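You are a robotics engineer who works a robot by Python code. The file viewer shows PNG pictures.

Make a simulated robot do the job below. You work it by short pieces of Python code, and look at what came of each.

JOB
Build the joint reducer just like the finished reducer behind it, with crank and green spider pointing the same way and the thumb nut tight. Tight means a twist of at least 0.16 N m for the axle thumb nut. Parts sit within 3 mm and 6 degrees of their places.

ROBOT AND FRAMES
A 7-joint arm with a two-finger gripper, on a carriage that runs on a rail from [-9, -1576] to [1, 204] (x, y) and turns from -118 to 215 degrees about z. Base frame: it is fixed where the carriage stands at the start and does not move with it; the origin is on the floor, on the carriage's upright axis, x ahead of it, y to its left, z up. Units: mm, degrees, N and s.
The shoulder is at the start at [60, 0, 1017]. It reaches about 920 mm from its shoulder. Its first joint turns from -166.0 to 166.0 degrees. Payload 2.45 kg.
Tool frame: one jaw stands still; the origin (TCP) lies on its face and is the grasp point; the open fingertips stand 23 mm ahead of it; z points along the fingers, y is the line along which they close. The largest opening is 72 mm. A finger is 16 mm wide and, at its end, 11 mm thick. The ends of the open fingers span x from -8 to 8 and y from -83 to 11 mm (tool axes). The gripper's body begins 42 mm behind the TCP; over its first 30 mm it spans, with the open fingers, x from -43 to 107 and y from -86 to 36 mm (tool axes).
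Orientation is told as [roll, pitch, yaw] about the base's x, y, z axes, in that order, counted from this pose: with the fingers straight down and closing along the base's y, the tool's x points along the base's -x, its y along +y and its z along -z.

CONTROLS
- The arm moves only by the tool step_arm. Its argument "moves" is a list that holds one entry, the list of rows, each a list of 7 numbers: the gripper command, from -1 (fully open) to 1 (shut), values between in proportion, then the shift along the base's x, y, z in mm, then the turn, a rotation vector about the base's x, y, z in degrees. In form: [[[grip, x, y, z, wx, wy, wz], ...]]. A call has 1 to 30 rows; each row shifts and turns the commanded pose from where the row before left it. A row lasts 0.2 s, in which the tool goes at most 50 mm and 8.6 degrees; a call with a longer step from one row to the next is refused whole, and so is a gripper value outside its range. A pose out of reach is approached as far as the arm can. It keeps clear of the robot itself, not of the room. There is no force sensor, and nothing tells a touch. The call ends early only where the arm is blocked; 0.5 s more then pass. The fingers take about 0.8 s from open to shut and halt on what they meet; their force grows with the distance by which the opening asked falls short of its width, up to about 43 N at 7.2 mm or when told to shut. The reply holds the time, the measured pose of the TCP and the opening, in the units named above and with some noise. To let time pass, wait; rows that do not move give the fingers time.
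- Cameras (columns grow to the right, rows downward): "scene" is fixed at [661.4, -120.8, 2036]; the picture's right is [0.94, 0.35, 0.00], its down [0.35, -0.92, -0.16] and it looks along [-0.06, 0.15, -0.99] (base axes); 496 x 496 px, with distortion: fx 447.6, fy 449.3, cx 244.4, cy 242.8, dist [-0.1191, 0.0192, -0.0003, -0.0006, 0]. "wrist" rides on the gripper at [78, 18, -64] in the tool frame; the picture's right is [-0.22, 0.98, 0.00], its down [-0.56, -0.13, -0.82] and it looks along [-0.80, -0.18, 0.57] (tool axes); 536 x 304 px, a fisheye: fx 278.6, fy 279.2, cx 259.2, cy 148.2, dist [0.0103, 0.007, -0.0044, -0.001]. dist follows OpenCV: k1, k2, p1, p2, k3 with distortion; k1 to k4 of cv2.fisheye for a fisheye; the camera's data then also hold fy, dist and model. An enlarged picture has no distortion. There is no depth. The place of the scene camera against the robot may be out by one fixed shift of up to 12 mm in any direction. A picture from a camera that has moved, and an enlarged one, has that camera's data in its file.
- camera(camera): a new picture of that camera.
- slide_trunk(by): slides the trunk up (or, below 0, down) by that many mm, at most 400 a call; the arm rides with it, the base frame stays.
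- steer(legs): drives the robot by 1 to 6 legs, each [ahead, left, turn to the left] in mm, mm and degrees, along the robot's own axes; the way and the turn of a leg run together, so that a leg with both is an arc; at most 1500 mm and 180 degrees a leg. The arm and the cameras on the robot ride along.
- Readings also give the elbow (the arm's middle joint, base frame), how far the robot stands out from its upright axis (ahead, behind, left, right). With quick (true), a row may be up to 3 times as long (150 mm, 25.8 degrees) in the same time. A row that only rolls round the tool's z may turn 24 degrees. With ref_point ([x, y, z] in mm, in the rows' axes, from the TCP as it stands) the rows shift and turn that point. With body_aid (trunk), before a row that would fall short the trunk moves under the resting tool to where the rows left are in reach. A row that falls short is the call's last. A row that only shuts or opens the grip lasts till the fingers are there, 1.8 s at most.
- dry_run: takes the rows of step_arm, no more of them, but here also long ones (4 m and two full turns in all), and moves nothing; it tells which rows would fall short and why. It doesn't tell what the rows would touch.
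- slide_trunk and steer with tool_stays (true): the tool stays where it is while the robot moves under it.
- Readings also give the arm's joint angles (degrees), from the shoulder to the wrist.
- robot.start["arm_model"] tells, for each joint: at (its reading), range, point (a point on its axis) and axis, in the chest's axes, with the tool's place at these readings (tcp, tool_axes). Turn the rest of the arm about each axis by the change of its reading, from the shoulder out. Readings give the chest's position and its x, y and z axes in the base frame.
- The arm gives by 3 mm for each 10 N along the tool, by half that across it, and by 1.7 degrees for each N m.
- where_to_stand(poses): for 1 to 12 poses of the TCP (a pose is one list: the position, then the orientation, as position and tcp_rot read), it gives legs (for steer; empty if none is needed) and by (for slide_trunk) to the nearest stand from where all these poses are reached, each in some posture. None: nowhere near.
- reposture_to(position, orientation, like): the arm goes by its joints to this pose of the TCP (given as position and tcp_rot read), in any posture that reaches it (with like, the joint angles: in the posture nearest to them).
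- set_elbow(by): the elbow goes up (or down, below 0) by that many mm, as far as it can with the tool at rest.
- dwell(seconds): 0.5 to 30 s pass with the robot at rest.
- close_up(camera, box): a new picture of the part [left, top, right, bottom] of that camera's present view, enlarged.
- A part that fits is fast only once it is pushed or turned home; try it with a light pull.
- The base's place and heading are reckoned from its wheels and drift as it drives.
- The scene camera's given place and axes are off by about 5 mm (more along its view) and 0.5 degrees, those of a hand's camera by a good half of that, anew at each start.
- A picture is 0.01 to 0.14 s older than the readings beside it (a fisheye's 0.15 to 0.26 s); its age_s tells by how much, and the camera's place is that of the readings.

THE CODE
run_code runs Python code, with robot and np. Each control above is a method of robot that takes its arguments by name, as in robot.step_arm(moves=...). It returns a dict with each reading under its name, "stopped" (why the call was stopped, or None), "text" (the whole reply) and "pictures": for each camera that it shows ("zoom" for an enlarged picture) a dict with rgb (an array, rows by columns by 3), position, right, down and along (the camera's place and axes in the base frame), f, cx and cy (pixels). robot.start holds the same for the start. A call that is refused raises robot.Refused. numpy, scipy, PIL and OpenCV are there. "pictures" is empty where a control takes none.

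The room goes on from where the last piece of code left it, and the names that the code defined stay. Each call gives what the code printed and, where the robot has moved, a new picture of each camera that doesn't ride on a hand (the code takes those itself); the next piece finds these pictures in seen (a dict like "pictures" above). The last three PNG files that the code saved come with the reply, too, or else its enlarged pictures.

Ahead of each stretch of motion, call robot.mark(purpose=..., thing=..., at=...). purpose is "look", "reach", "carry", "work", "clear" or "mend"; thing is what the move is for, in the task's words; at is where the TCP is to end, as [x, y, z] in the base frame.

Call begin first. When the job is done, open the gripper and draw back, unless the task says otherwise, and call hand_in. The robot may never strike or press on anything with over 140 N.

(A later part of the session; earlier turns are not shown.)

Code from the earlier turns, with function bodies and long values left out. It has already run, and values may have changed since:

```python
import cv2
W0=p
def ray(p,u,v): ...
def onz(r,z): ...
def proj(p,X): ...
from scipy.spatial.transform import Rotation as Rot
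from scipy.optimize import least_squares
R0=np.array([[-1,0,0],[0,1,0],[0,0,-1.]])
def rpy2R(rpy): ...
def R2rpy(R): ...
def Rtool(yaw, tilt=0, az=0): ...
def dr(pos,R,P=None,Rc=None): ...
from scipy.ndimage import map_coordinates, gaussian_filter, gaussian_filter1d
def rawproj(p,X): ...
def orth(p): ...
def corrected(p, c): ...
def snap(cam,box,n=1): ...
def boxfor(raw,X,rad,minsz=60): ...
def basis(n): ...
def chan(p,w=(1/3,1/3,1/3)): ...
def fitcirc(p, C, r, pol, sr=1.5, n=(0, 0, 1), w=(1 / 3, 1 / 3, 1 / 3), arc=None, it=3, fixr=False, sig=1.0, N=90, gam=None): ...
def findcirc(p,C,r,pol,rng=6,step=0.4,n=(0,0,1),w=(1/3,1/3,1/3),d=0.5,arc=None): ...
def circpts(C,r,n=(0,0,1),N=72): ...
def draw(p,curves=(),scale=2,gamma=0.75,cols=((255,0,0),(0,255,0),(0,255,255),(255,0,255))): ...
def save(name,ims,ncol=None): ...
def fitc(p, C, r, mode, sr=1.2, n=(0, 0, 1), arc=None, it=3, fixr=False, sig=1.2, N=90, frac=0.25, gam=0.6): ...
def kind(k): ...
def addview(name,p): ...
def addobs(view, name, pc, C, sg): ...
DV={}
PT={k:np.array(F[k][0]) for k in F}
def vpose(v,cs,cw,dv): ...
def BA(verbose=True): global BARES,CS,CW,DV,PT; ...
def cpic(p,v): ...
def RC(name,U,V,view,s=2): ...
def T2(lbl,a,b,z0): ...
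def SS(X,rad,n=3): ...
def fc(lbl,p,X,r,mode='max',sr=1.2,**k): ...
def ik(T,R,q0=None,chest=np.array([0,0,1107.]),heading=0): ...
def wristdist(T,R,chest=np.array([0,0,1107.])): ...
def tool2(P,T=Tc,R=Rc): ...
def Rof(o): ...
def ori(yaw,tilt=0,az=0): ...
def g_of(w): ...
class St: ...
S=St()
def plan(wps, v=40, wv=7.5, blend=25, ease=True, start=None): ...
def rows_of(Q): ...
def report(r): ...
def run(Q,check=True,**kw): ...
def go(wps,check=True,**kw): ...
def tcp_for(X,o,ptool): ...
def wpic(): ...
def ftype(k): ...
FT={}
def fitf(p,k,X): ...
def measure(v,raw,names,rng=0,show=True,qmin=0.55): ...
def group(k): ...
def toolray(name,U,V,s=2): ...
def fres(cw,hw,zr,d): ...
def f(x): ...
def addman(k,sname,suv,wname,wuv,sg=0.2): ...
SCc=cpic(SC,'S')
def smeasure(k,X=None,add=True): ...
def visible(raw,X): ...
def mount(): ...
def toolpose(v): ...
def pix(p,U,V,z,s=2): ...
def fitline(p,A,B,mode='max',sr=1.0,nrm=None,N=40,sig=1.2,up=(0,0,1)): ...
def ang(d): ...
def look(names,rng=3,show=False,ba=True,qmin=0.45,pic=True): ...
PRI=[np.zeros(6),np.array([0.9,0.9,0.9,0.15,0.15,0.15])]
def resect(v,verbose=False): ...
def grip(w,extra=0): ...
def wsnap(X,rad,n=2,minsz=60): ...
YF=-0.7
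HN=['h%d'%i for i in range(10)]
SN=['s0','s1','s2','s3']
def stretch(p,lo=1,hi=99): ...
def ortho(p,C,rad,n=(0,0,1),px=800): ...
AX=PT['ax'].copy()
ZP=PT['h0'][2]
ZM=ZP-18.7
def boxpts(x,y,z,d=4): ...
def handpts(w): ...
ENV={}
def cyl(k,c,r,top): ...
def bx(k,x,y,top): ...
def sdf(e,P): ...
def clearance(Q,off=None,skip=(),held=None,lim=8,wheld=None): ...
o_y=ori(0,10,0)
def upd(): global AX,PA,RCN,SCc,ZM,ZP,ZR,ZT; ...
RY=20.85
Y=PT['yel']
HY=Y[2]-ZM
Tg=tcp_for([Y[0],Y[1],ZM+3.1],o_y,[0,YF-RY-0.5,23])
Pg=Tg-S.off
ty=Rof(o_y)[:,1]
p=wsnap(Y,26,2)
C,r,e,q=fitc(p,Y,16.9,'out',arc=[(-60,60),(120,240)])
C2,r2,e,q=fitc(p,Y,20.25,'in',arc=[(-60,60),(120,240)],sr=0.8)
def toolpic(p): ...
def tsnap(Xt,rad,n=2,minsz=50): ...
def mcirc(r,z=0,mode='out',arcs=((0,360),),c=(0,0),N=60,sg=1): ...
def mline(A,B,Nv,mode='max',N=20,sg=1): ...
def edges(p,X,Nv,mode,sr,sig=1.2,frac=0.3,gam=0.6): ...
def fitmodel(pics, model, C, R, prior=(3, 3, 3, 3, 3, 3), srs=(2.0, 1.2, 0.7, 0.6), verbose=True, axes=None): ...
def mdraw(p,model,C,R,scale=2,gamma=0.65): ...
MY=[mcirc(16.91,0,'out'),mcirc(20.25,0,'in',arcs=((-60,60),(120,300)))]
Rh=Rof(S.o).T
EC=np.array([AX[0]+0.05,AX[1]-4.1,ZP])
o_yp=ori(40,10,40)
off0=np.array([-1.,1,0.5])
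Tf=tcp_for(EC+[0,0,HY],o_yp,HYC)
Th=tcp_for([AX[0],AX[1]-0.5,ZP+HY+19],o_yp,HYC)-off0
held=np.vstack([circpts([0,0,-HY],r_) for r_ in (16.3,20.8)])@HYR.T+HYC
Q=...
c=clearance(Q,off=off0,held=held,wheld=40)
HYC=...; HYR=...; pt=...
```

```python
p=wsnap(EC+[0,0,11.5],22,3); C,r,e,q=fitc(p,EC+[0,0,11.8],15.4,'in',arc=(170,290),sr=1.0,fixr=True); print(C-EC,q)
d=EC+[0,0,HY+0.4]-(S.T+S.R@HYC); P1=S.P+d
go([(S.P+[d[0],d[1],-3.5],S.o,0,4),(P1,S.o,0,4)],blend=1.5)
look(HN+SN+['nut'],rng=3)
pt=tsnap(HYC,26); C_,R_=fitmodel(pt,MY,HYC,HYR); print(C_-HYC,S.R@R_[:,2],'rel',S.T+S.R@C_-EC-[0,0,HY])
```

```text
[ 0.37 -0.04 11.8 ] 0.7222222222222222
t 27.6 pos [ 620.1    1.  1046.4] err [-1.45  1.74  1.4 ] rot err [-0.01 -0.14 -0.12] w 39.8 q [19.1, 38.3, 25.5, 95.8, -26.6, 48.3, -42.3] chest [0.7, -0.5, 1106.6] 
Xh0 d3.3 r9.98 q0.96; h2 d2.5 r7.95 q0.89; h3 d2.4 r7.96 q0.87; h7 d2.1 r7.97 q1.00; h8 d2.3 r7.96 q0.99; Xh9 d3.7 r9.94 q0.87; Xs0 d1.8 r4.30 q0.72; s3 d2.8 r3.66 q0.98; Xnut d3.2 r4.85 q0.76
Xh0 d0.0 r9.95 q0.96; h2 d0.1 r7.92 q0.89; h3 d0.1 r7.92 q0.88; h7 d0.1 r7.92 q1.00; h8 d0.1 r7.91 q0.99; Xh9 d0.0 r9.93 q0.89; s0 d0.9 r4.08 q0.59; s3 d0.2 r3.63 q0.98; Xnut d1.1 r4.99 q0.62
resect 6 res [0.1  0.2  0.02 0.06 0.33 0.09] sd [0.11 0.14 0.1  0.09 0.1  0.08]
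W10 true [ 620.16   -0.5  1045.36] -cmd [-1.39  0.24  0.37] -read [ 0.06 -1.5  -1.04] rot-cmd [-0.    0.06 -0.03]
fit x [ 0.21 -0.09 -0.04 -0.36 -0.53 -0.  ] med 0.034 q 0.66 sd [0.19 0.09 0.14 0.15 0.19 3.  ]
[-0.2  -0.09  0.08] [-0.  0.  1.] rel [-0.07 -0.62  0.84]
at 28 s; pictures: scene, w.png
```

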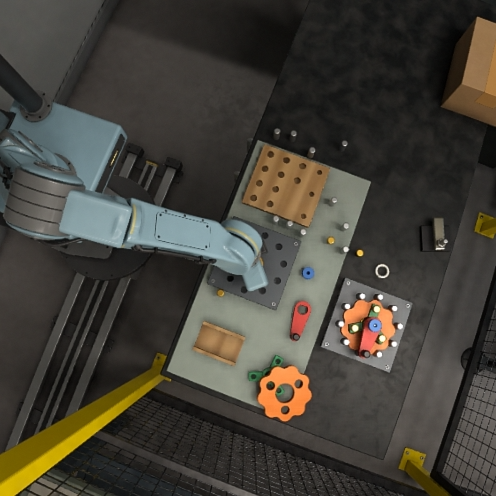

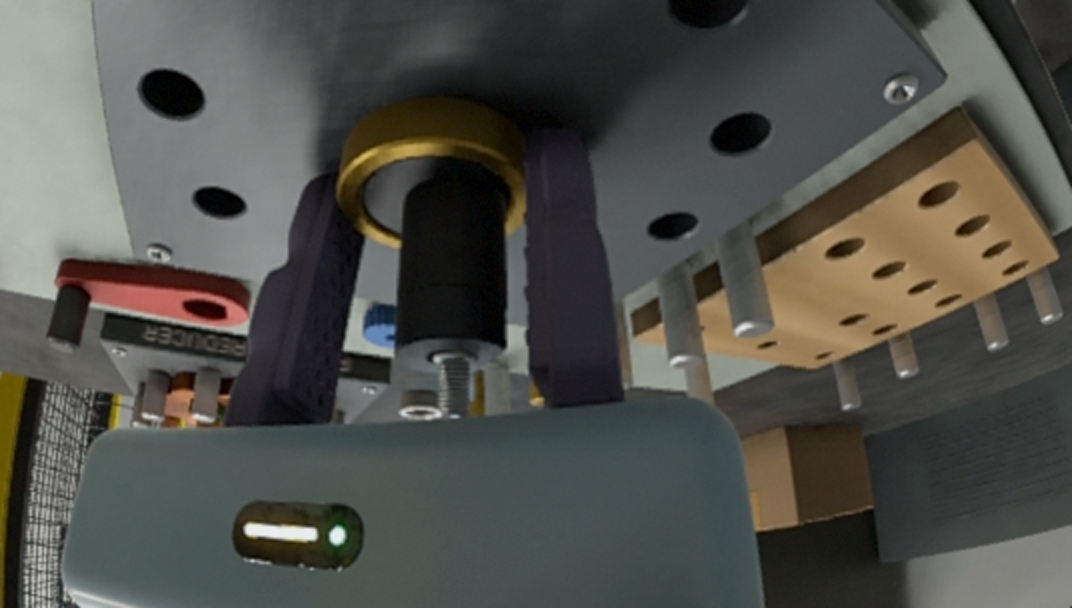

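```python
print(S.last['text'])
nd=np.cross(PT['dC']-PT['dA'],PT['dB']-PT['dA']); nd/=np.linalg.norm(nd); dc=PT['dc']
ux=PT['dA']-dc; print('hole radius',[np.linalg.norm(PT[k]-dc) for k in('dA','dB','dC')],nd,np.degrees(np.arccos(nd[2])))
ux-=nd*(ux@nd); ux/=np.linalg.norm(ux); RD=np.c_[ux,np.cross(nd,ux),nd]
pD=SS(dc,72,6)
th=np.radians(np.arange(0,360,1.0)); U=np.c_[np.cos(th),np.sin(th),0*th]@RD.T; rr=np.linspace(50,68,361)
uv=proj(pD,dc+U[:,None,:]*rr[None,:,None]); Rch=gaussian_filter(pD['avg'][...,0],0.8); I=map_coordinates(Rch,[uv[...,1],uv[...,0]],order=1)
lev=np.median(I[:,:20],axis=1,keepdims=True); j=(I<0.8*lev).argmax(1); prof=rr[j]
pf=np.median(prof.reshape(9,40),0); print(pf)
PF=(pf+np.roll(pf[::-1],1))/2
dr_=(np.roll(PF,-1)-np.roll(PF,1))/np.radians(2); slope=np.degrees(np.arctan(-dr_/PF)); print(slope[:21])
for k in range(8,21): 
    phi=20+k; print(phi,'u %.1f v %.1f normal off closing line %.0f'%(PF[k]*np.cos(np.radians(phi)),PF[k]*np.sin(np.radians(phi)),90-phi-slope[k]))
p=cpic(snap('scene',boxfor(SCc,PT['dB'],14,30),6),'S'); print(fitc(p,PT['dB']-nd*0.6,9.4,'in',n=nd,arc=(-60,30),sr=0.5))
save('a',((ortho(pD,dc,70,nd,px=980)/255)**0.8*255).astype(np.uint8)); save('b',draw(p))
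print('post',onz(ray(SCc,160-3.5,365+4),0))
```

```text
t: 27.6
position: [620.1, 1.0, 1046.4]
tcp_rot: [-0.1, -10.1, 39.9]
width: 39.8
joint angles: [19.1, 38.3, 25.5, 95.8, -26.6, 48.3, -42.3]
elbow: [328.7, -76.3, 1403.8]
joints allow a turn about the tool's z of: [340.0, -150.0]
trunk travel left (down, up): [-590.0, 0.0]
robot x, y, heading: [-0.3, -3.5, -0.1]
stands out: [682.0, 228.0, 415.0, 1787.0]
chest position: [0.7, -0.5, 1106.6]
chest axes: [[1.0, 0.0, -0.0001], [0.0, 1.0, -0.0001], [0.0001, 0.0001, 1.0]]
hole radius [np.float64(36.39055762850912), np.float64(36.50987367874327), np.float64(36.5058596596029)] [ 0.19 -0.    0.98] 11.146770802512062
[60.8  60.75 60.65 60.55 60.3  60.1  59.8  59.35 58.95 58.4  57.8  57.1  56.3  55.55 54.85 54.2  53.85 53.6  53.3  53.05 52.9  53.05 53.35 53.6  53.85 54.25
 54.9  55.6  56.4  57.2  57.9  58.45 59.   59.4  59.8  60.1  60.3  60.55 60.65 60.75]
[-0.    4.05  5.4   9.4  12.07 13.41 19.15 21.71 24.77 28.88 32.27 36.94 38.68 37.25 35.18 28.44 18.39 15.67 16.46 12.93 -0.  ]
28 u 52.1 v 27.7 normal off closing line 37
29 u 51.1 v 28.3 normal off closing line 32
30 u 50.1 v 28.9 normal off closing line 28
31 u 49.0 v 29.4 normal off closing line 22
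32 u 47.8 v 29.9 normal off closing line 19
33 u 46.6 v 30.3 normal off closing line 20
34 u 45.5 v 30.7 normal off closing line 21
35 u 44.4 v 31.1 normal off closing line 27
36 u 43.6 v 31.7 normal off closing line 36
37 u 42.8 v 32.3 normal off closing line 37
38 u 42.0 v 32.8 normal off closing line 36
39 u 41.2 v 33.4 normal off closing line 38
40 u 40.5 v 34.0 normal off closing line 50
(array([ 818.25, -225.42, 1012.86]), np.float64(9.31678106556365), 0.02274344417004759, 1.0)
post [ 373.17 -485.67    0.  ]
at 28 s; pictures: a.png, b.png
```

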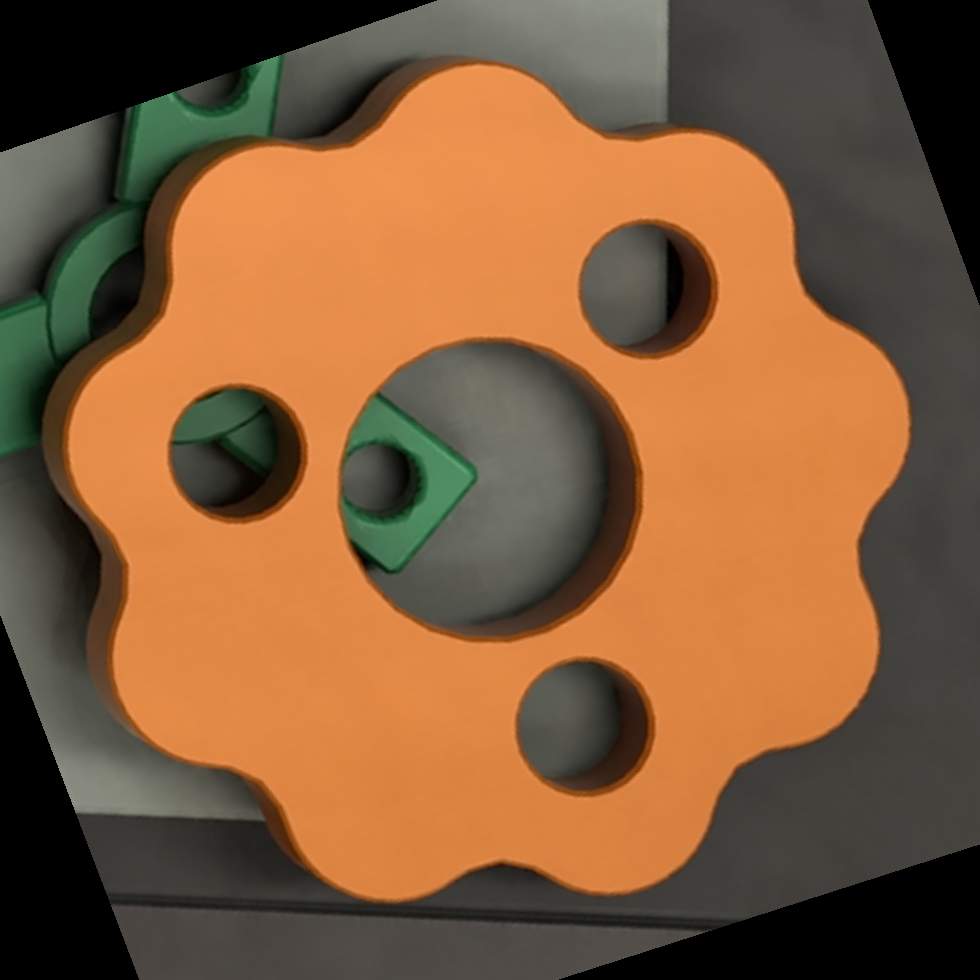

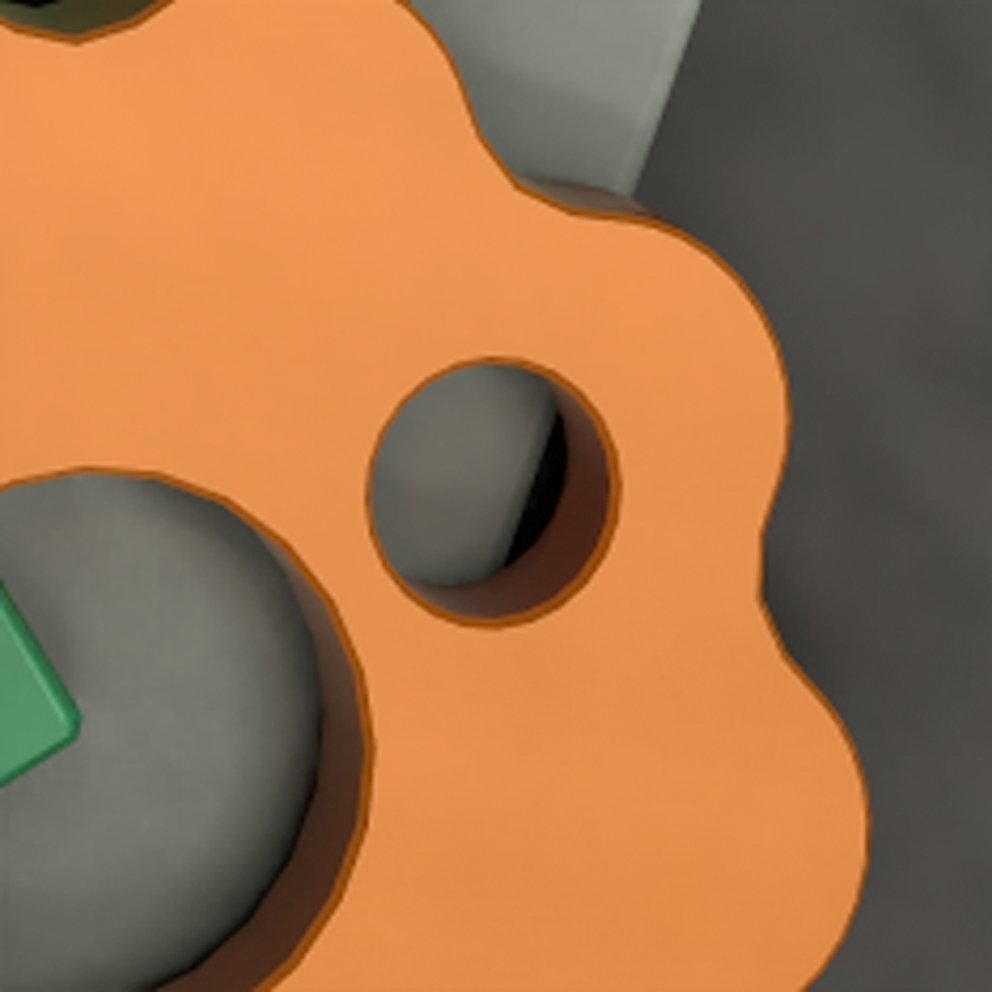

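```python
cyl('bush',EC,20.9,ZP+12.4)
ty=Rof(S.o)[:,1]
robot.mark(purpose='clear',thing='yellow bush',at=[float(x) for x in S.P+[0,0,66]])
grip(48)
go([(S.P+2.5*ty,S.o,50,5),(S.P+2.5*ty+[0,0,66],ori(34,6,34),60,28)],blend=2)
def rz(a): return Rot.from_euler('z',a,degrees=True).as_matrix()
def o_from_R(R,yaw_near=0):
    z=-R[:,2]; t=np.degrees(np.arccos(np.clip(z[2],-1,1))); h=-z[:2]/max(np.linalg.norm(z[:2]),1e-9)*t
    Ry=Rot.from_rotvec(np.radians([h[1],-h[0],0])).as_matrix().T@R@R0.T; yaw=ang(Ry[:,0]); yaw+=360*np.round((yaw_near-yaw)/360)
    return np.array([yaw,h[0],h[1]])
# grasp frame on the disc: bisector 20 degrees on from hole A
Rb=RD@rz(20); Rg=np.c_[Rb[:,0],-Rb[:,1],-Rb[:,2]]; o_d=o_from_R(Rg); print(o_d,np.abs(Rof(o_d)-Rg).max())
TD=dc+Rb@np.array([53.3,-(31.3-YF),23-11.0]); print(TD,wristdist(TD,Rg,np.array([-1,-220,1106.])))
robot.mark(purpose='reach',thing='orange cycloid disc',at=[float(x) for x in TD])
r=robot.steer(legs=[[0,-220,0]]); Pold=S.P.copy(); report(r); print(r['text'])
p=SS(EC+[0,0,12],30,4); C,R_=fitmodel(p,MY,EC+[0,0,HY],np.eye(3),prior=(2,2,0.05,0.1,0.1,0.1)); print(C-AX); save('a',mdraw(p,MY,C,R_))
```

```text
t 28.4 pos [ 618.7   -0.3 1045.4] err [-2.85  0.44  0.4 ] rot err [-0.01 -0.14 -0.12] w 48.1 q [19.2, 38.3, 25.5, 95.9, -26.6, 48.2, -42.4] chest [0.6, -0.6, 1106.6] 
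t 30.2 pos [ 621.2    2.6 1111.5] err [1.26 1.42 0.5 ] rot err [ 0.14 -0.03 -0.09] w 60.2 q [16.1, 33.8, 23.2, 89.5, -28.8, 63.4, -41.7] chest [0.6, -0.6, 1106.6] 
[ 11.89 -11.15   0.07] 9.43689570931383e-16
[ 740.93 -233.84 1040.91] 726.0329243763647
t 32.1 pos [ 618.7 -214.8 1111.4] err [  -1.24 -215.98    0.4 ] rot err [ 0.06 -0.08  0.2 ] w 60.2 q [16.1, 33.8, 23.2, 89.5, -28.8, 63.4, -41.7] chest [-1.9, -220.1, 1105.7] 
t: 32.1
position: [618.7, -214.8, 1111.4]
tcp_rot: [0.0, -6.1, 34.2]
width: 60.2
joint angles: [16.1, 33.8, 23.2, 89.5, -28.8, 63.4, -41.7]
elbow: [308.5, -274.2, 1423.1]
trunk travel left (down, up): [-589.0, 1.0]
robot x, y, heading: [-2.2, -221.8, 0.3]
stands out: [678.0, 228.0, 635.0, 1568.0]
chest position: [-1.9, -220.1, 1105.7]
chest axes: [[1.0, 0.0041, -0.0002], [-0.0041, 1.0, 0.0001], [0.0002, -0.0001, 1.0]]
fit x [ 0.39 -0.56 -0.   -0.    0.    0.  ] med 0.042 q 0.80 sd [0.02 0.03 0.05 0.1  0.1  0.1 ]
[  0.44  -4.66 -45.19]
at 32 s; pictures: scene, a.png
```

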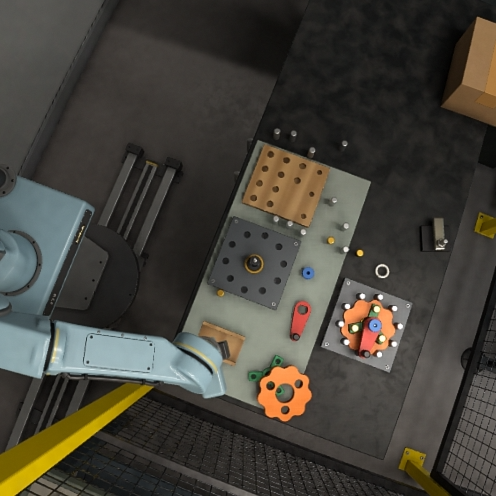

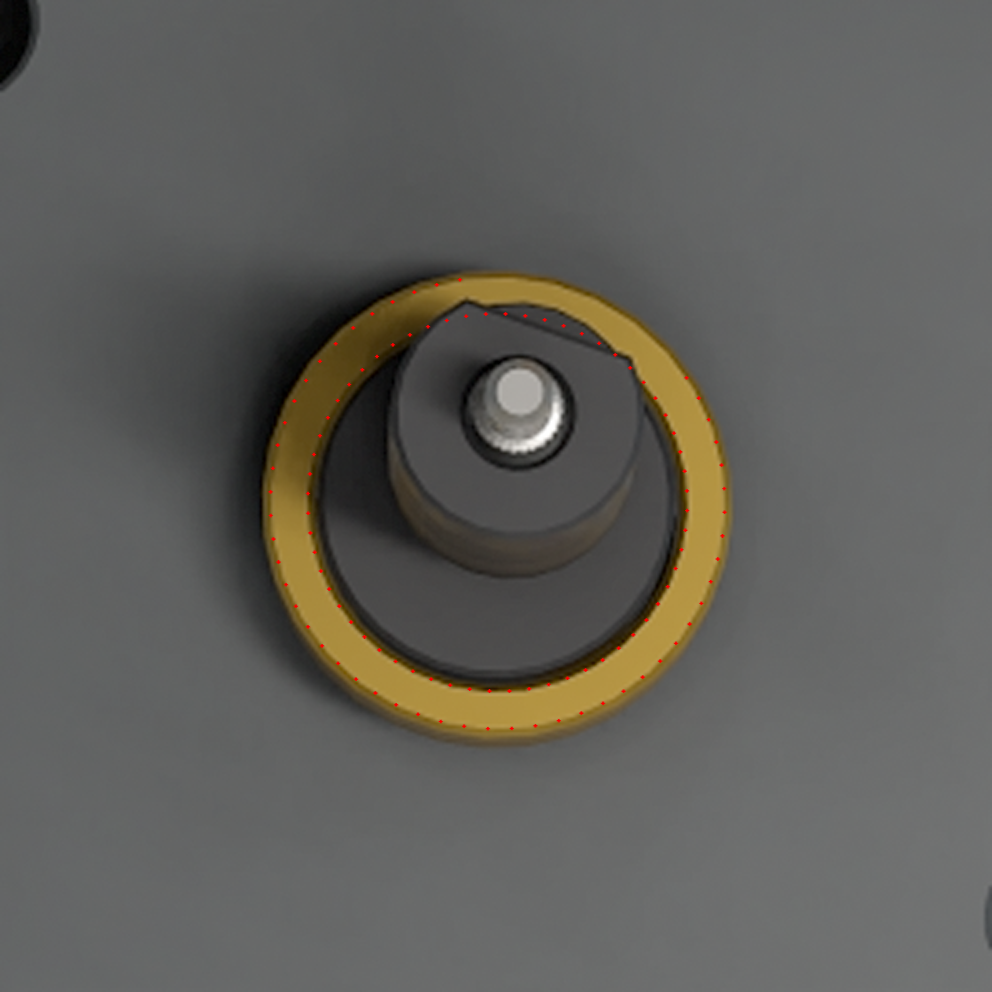

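```python
BUSH=np.array([C[0],C[1],ZP])
S.P=np.array([618.0,-215.9,1110.5]); S.o=S.o+[0.235,0,0]
PRI[1]=np.array([3,3,1.5,0.2,0.2,0.4])
FT.update({'spA':(6.5,'out',1),'spB':(6.5,'out',1)})
look(['spA','spB','crh','knob','nut','t1','t0','t3','s3','h8','h7','h9','h0','wh','s2'],rng=5,show=True)
print(DV[S.v])
```

```text
spA d3.5 r6.66 q0.61; spB d3.9 r6.29 q0.50; crh d3.9 r12.12 q0.73; nut d3.8 r4.08 q0.66; t0 d2.5 r3.26 q0.57; s3 d3.6 r3.76 q0.68; h8 d3.2 r7.94 q0.73; h7 d3.0 r7.94 q0.74; h9 d3.3 r7.93 q0.68; h0 d3.4 r7.95 q0.62; wh d5.2 r11.95 q0.47; s2 d3.1 r4.26 q0.61
spA d0.2 r6.62 q0.60; spB d0.1 r6.32 q0.60; crh d0.2 r12.07 q0.72; nut d0.4 r4.07 q0.62; Xt0 d0.6 r3.82 q0.39; s3 d0.2 r3.73 q0.67; h8 d0.1 r7.91 q0.72; h7 d0.2 r7.92 q0.74; h9 d0.1 r7.91 q0.69; h0 d0.3 r7.93 q0.61; wh d0.7 r11.93 q0.46; s2 d0.6 r3.96 q0.47
resect 11 res [0.06 0.08 0.08 0.07 0.11 0.06 0.08 0.07 0.05 0.07 0.48] sd [0.14 0.14 0.14 0.03 0.04 0.03]
W11 true [ 617.16 -214.9  1110.73] -cmd [-0.84  1.    0.23] -read [-1.54 -0.1  -0.67] rot-cmd [0.26 0.05 0.04]
[-2.27  0.96 -0.6   0.03  0.11  0.09]
at 32 s; pictures: w.png, feat.png
```

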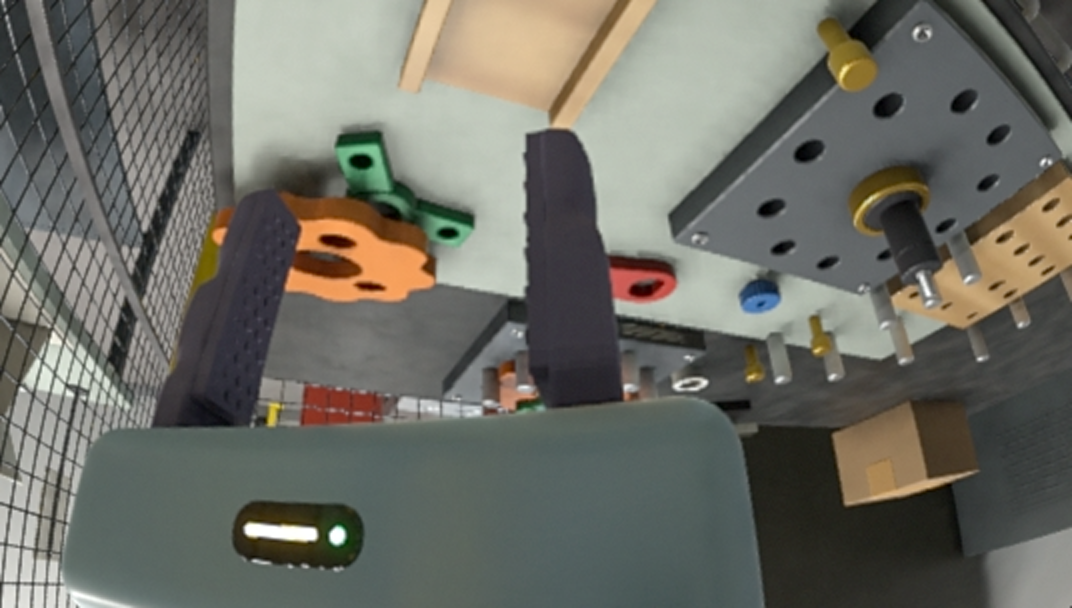

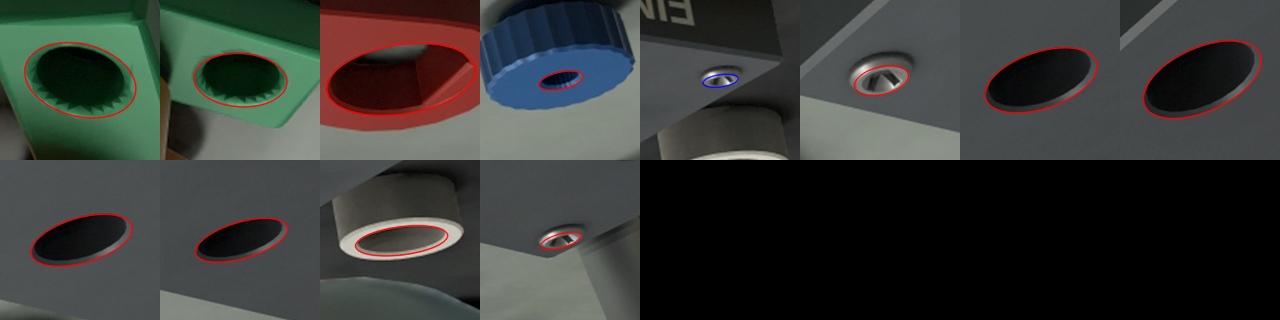

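```python
PRI[0]=np.array([-1.2,0.4,-0.4,0,0,0]); PRI[1]=np.array([1.2,1.2,1.2,0.15,0.15,0.15])
CH=np.array([-1.9,-220,1106.])
o_dh=o_d*[1,0.55,0.55]; Th=TD+21*nd+4.5*Rg[:,1]+[-2,0,0]; print(wristdist(Th,Rof(o_dh),CH))
off0=np.array([-2.5,1,0])
go([(Th-off0+[-25,3,22],o_dh*[1.3,0.3,0.3],72),(Th-off0,o_dh,72,15)],v=32)
def disc_model():
    m=[mcirc(21.85,0,'out',N=60)]
    for a in (0,120,240): m.append(mcirc(10.01,0,'out',c=(36.47*np.cos(np.radians(a)),36.47*np.sin(np.radians(a))),N=36))
    return m
MD=disc_model()
DC,DR=fitmodel(pD,MD,dc,RD,prior=(1,1,0.15,0.15,0.15,2)); print(DC-dc)
look(['spA','spB','crh','t1','t3','knob'],rng=3)
p=wsnap(dc,62,2); C_,R_=fitmodel(p,MD,DC,DR); print('wrist view of disc',C_-DC,Rot.from_matrix(R_@DR.T).as_rotvec(degrees=True)); save('a',mdraw(p,MD,C_,R_))
```

```text
716.5127766779946
t 33.8 pos [ 746.3 -228.8 1061.8] err [1.72 1.66 0.1 ] rot err [ 0.15 -0.26 -0.07] w 71.2 q [3.7, 63.4, 9.7, 35.6, -41.8, 105.5, -43.0] chest [-1.8, -220.6, 1105.7] 
fit x [-0.09  0.01 -0.02 -0.02 -0.07 -0.06] med 0.059 q 0.86 sd [0.06 0.03 0.15 0.12 0.1  0.05]
[ 0.08 -0.02 -0.04]
spB d2.0 r6.63 q0.56; Xcrh d3.0 r13.95 q0.66; t1 d1.8 r3.60 q0.76; knob d2.2 r5.58 q0.71
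spA d0.8 r6.94 q0.46; spB d0.0 r6.66 q0.56; crh d0.7 r12.01 q0.68; t1 d0.1 r3.63 q0.76; knob d0.1 r5.64 q0.70
resect 5 res [0.2  0.3  0.06 0.09 0.18] sd [0.19 0.13 0.29 0.11 0.1  0.06]
W12 true [ 743.5  -230.03 1061.88] -cmd [-1.08  0.43  0.19] -read [-2.8  -1.23  0.08] rot-cmd [ 0.2  -0.41  0.04]
fit x [-0.53  0.19 -0.6  -0.01  0.13  0.03] med 0.083 q 0.61 sd [0.26 0.04 0.17 0.09 0.1  0.08]
wrist view of disc [ 0.37 -0.27 -0.68] [-0.   -0.13  0.03]
at 34 s; pictures: scene, w.png, a.png
```

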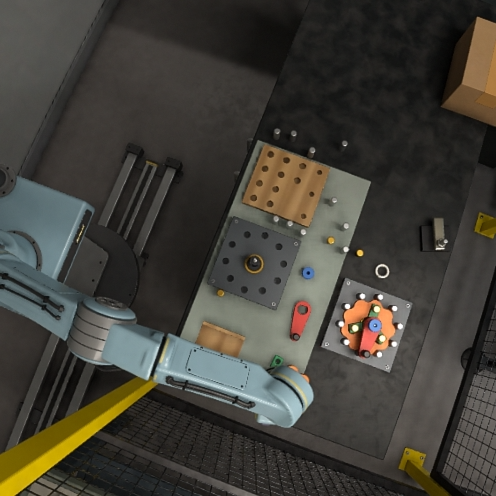

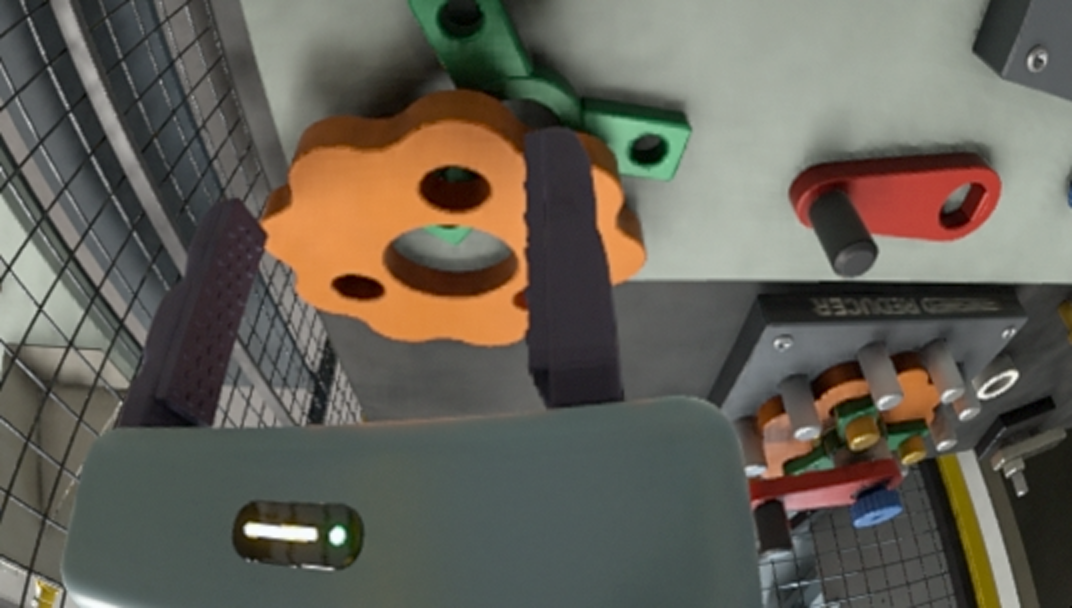

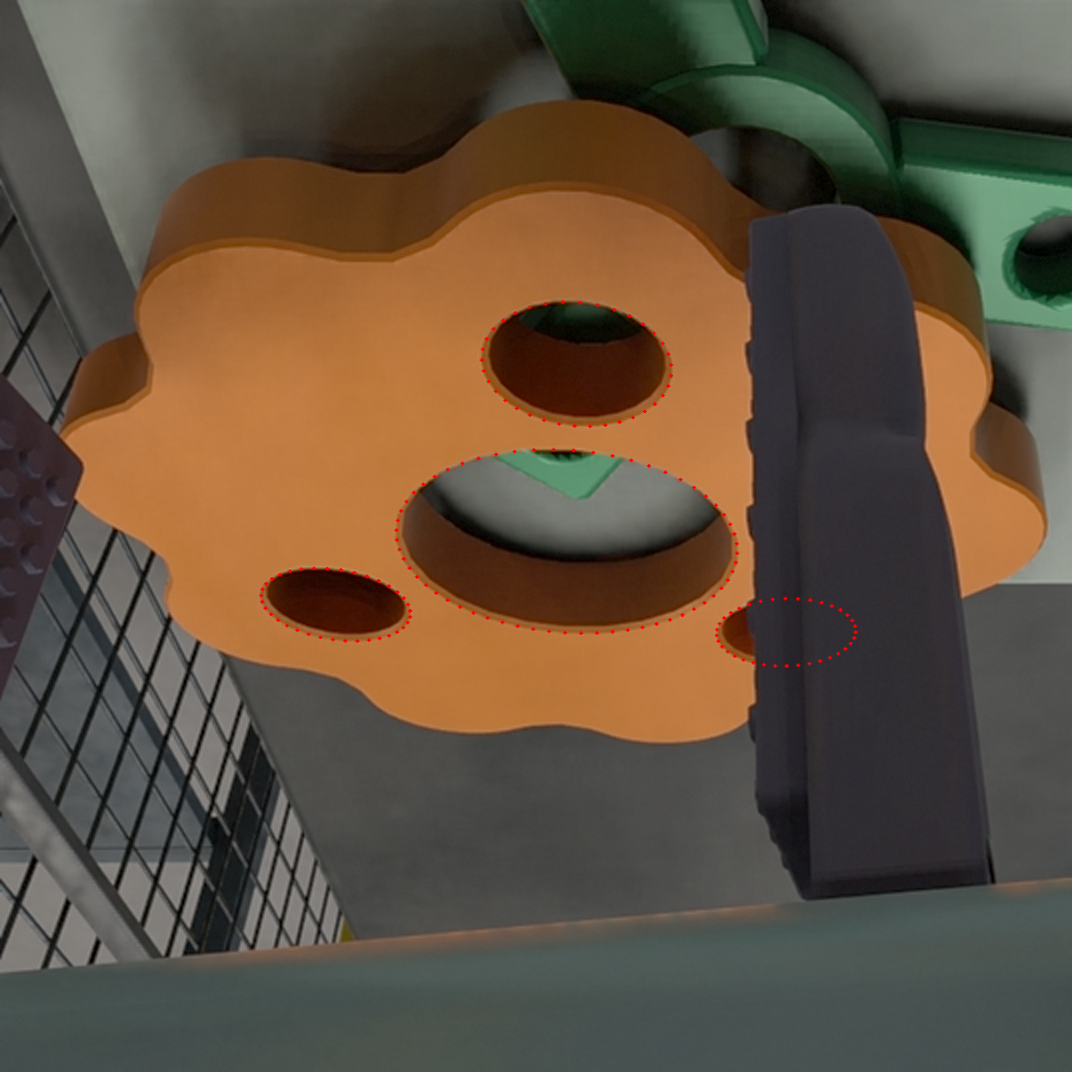

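```python
for h in (10.5,11,11.5,12):
    Cb,rb,e,q=fitc(p,C_-R_[:,2]*h,21.25,'max',n=R_[:,2],arc=(-50,50),sr=1.5,fixr=True); print(h,R_.T@(Cb-C_),q)
Rb=R_@rz(20); Rg=np.c_[Rb[:,0],-Rb[:,1],-Rb[:,2]]
Rerr=S.R@Rof(S.o).T; o_d=o_from_R(Rerr.T@Rg,12); print(o_d)
TD=C_+Rb@np.array([53.3,-(31.3-YF+0.7),23-10.9]); Pg=TD-S.off; ty=Rg[:,1]; nd=Rb[:,2]
print(TD,wristdist(TD,Rg,CH),wristdist(TD+11*nd,Rg,CH))
Q=plan([(Pg+12*nd+3.5*ty,o_d*[1,0.93,0.93],72,6),(Pg+2*nd+2.5*ty,o_d,72,5),(Pg,o_d,70,3)],blend=[4,1.5],wv=2.5); print(len(Q))
run(Q)
look([]); 
HDC=S.R.T@(C_-S.T); HDR=S.R.T@R_
pt=tsnap(HDC,62,2); HDC,HDR=fitmodel(pt,MD,HDC,HDR,srs=(3,2,1.2,0.7,0.6)); print('TCP in disc grasp frame',(HDR@rz(20)).T@(-HDC),Rot.from_matrix(HDR@rz(20)@np.diag([1,-1,-1])).as_rotvec(degrees=True)); save('a',mdraw(pt,MD,HDC,HDR))
```

```text
10.5 [  1.59  -0.13 -10.5 ] 0.8
11 [  0.78  -0.17 -11.  ] 0.7777777777777778
11.5 [ -0.04  -0.15 -11.5 ] 0.8333333333333334
12 [ -0.85  -0.16 -12.  ] 0.8555555555555555
[ 11.81 -11.49  -0.1 ]
[ 741.24 -233.42 1040.25] 726.9201398553042 730.7519154952025
7
t 35.3 pos [ 742.  -231.7 1040.5] err [-0.32  2.15  0.43] rot err [ 0.07 -0.26  0.07] w 71.2 q [2.6, 69.4, 7.0, 26.6, -46.0, 117.5, -50.6] chest [-0.7, -219.8, 1106.4] 
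W13 true [ 743.36 -233.02 1040.37] -cmd [1.05 0.82 0.3 ] -read [ 1.36 -1.32 -0.13] rot-cmd [ 0.07 -0.15  0.12]
fit x [-3.86  0.9  -0.33  1.13 -0.25 -0.56] med 0.163 q 0.43 sd [0.28 0.04 0.16 0.1  0.12 0.1 ]
TCP in disc grasp frame [ 55.   -34.07  12.95] [0.89 0.34 0.61]
at 35 s; pictures: scene, w.png, a.png
```

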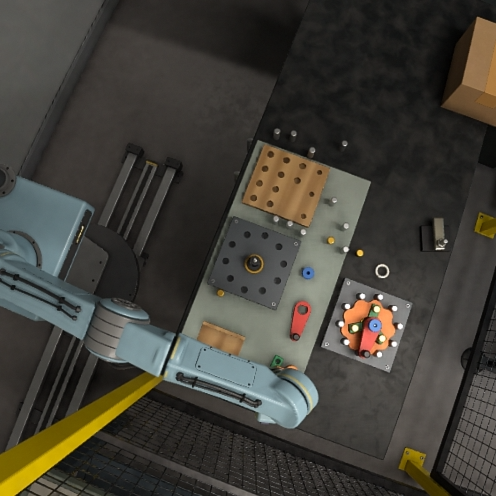

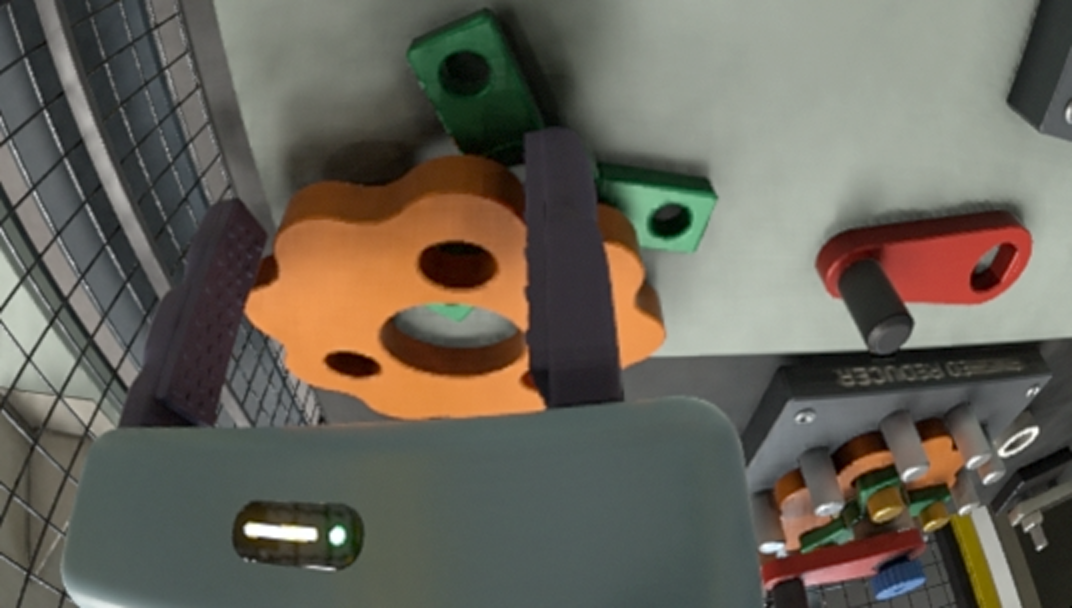

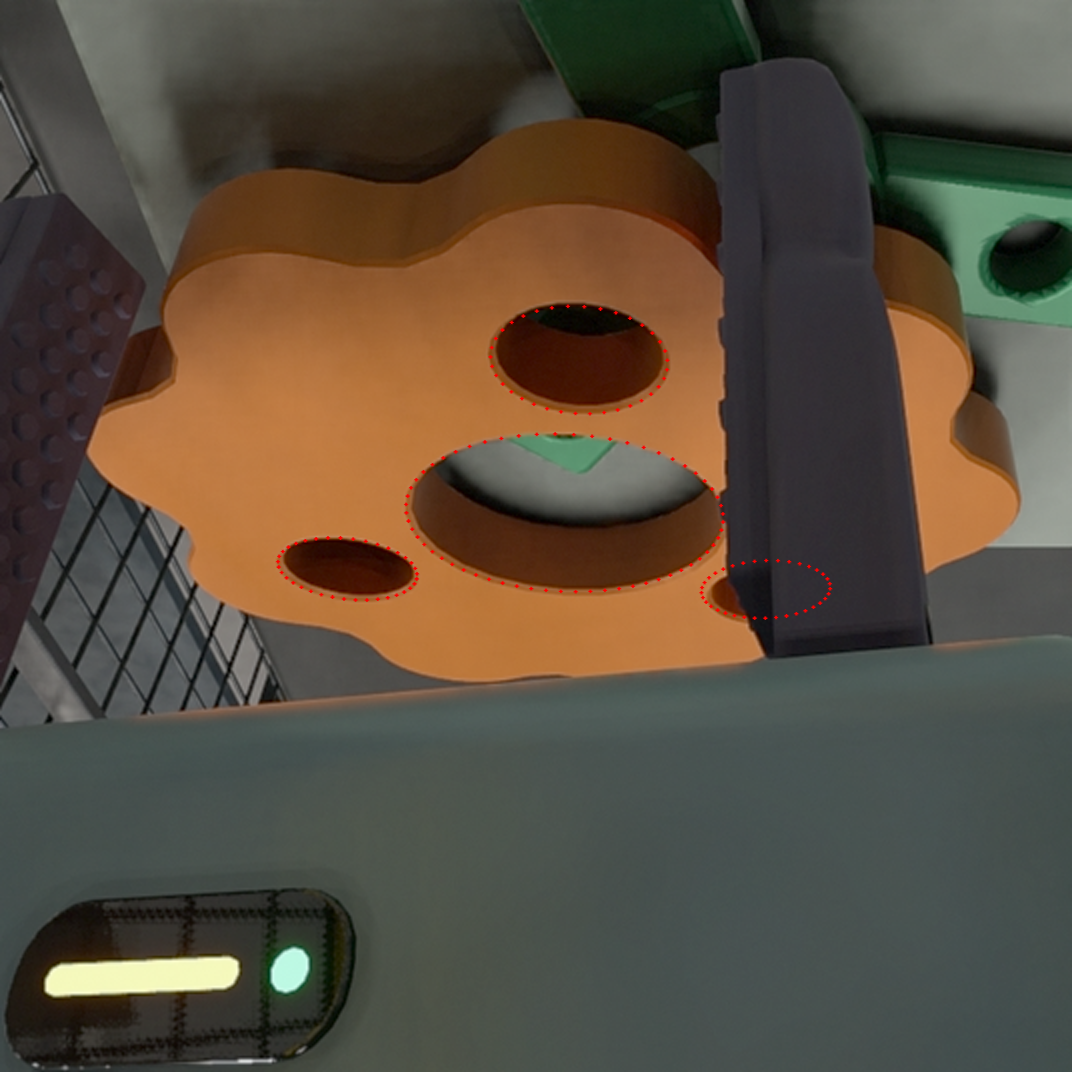

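```python
def outline(arcs=((0,360),)):
    a=np.concatenate([np.arange(x,y,2.0) for x,y in arcs]); r=np.interp(a%40,np.arange(41),np.r_[PF,PF[0]]); r2=np.interp((a+.5)%40,np.arange(41),np.r_[PF,PF[0]]); r1=np.interp((a-.5)%40,np.arange(41),np.r_[PF,PF[0]])
    f=lambda r,a:np.c_[r*np.cos(np.radians(a)),r*np.sin(np.radians(a)),0*a]; T=f(r2,a+.5)-f(r1,a-.5); T/=np.linalg.norm(T,axis=1,keepdims=True)
    return dict(X=f(r,a),T=T,N=np.c_[T[:,1],-T[:,0],0*a],mode='in',sg=1.3)
MD=disc_model()+[outline()]
DC,DR=fitmodel(pD,MD,dc,RD,prior=(1,1,0.15,0.15,0.15,2))
def fitbest(p,model,C,R,starts,**k):
    best=None
    for s in starts:
        c,r=fitmodel(p,model,C+np.array(s,float),R,verbose=False,**k)
        if best is None or fitmodel.q>best[0]: best=(fitmodel.q,c,r)
    return fitmodel(p,model,best[1],best[2],**{**k,'srs':(1.0,0.7,0.6)})
Rn=np.diag([1,-1,-1.])@rz(-20)
HDC,HDR=fitbest(pt,MD,HDC,Rn,[(0,0,0),(1.5,0,0),(-1.5,0,0),(0,0,1),(0,0,-1),(1.5,0,-1),(1.5,0,1)],prior=(3,3,3,0.5,0.5,0.5))
def dgrasp(): print('TCP in disc grasp frame',(HDR@rz(20)).T@(-HDC),'rot',Rot.from_matrix(HDR@rz(20)@np.diag([1,-1,-1])).as_rotvec(degrees=True))
dgrasp(); save('a',mdraw(pt,MD,HDC,HDR))
```

```text
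fit x [-0.05  0.    0.1   0.07  0.19 -0.05] med 0.066 q 0.82 sd [0.05 0.02 0.14 0.09 0.07 0.04]
fit x [-0.02 -0.01 -0.   -0.01  0.01  0.02] med 0.103 q 0.54 sd [0.1  0.03 0.06 0.05 0.05 0.06]
TCP in disc grasp frame [ 52.68 -33.65  11.26] rot [ 0.01 -0.12  0.19]
at 35 s; pictures: a.png
```

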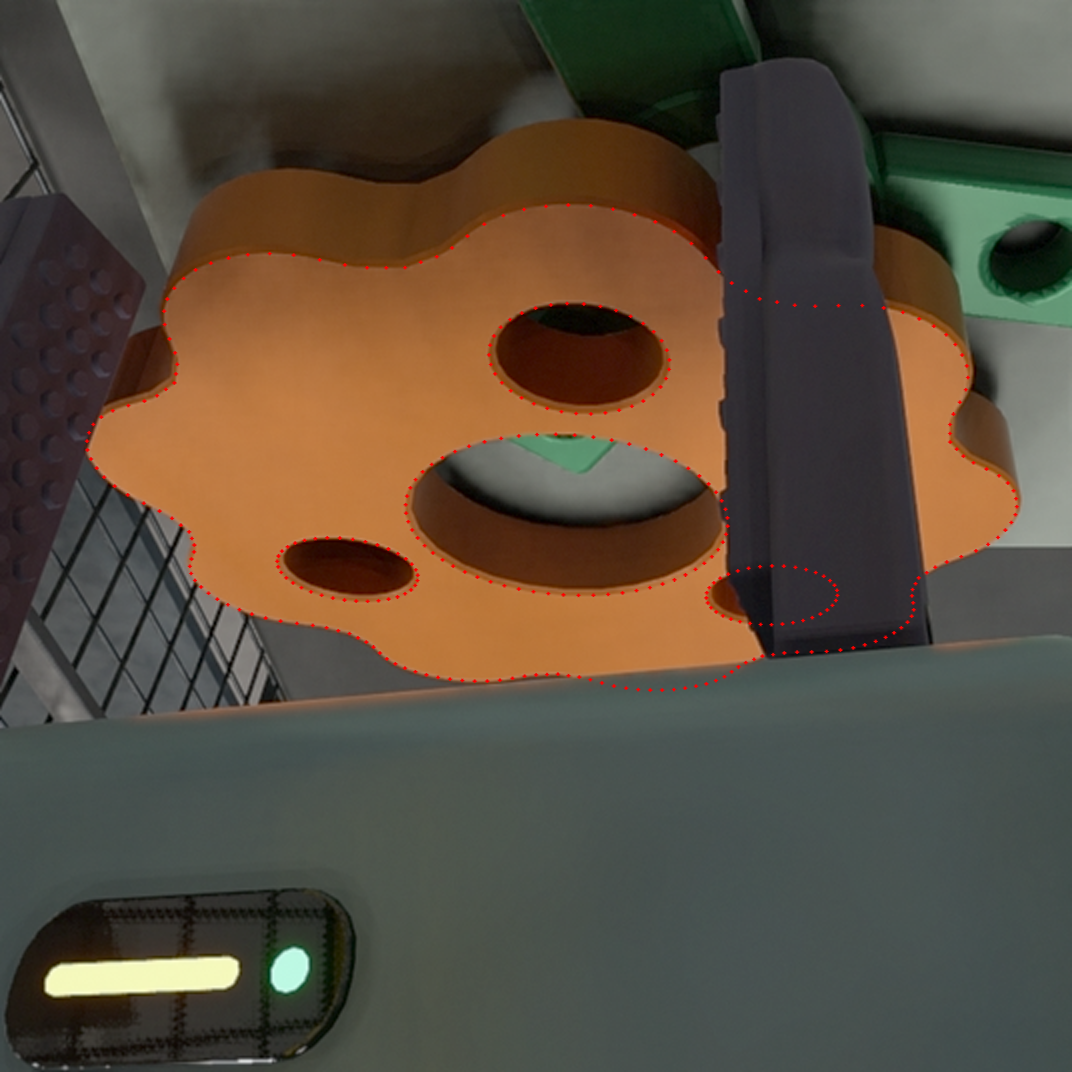

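```python
Rw=Rof(S.o)@HDR@rz(20)
go([(S.P+Rw@np.array([1.0,1.4,0.5]),S.o,66,3)])
grip(0)
pt=tsnap(HDC,62,2); HDC,HDR=fitbest(pt,MD,HDC+[-1,1.5,0.5],HDR,[(0,0,0),(-1.5,0,0),(0,1,0),(0,-1,0),(0,0,1),(0,0,-1)],prior=(3,3,3,1,1,1)); dgrasp()
look([]); save('a',mdraw(pt,MD,HDC,HDR))
```

```text
t 36.0 pos [ 741.8 -234.3 1041.5] err [0.07 1.12 0.8 ] rot err [ 0.07 -0.26  0.07] w 66.5 q [2.8, 69.2, 7.0, 26.9, -45.9, 117.3, -50.6] chest [-0.8, -219.7, 1106.4] 
t 37.2 pos [ 741.6 -234.4 1041.5] err [-0.13  1.02  0.8 ] rot err [ 0.15 -0.14  0.05] w 59.7 q [2.8, 69.1, 7.0, 27.1, -45.8, 117.2, -50.6] chest [-0.8, -219.8, 1106.4] 
fit x [ 0.2   0.13  0.18 -0.29  0.09 -0.2 ] med 0.160 q 0.43 sd [0.12 0.04 0.07 0.05 0.05 0.07]
TCP in disc grasp frame [ 57.23 -30.18  10.72] rot [0.14 0.34 1.92]
W14 true [ 741.99 -234.36 1039.98] -cmd [ 0.26  1.06 -0.72] -read [ 0.39  0.04 -1.52] rot-cmd [ 0.11 -0.25  0.12]
at 37 s; pictures: scene, w.png, a.png
```

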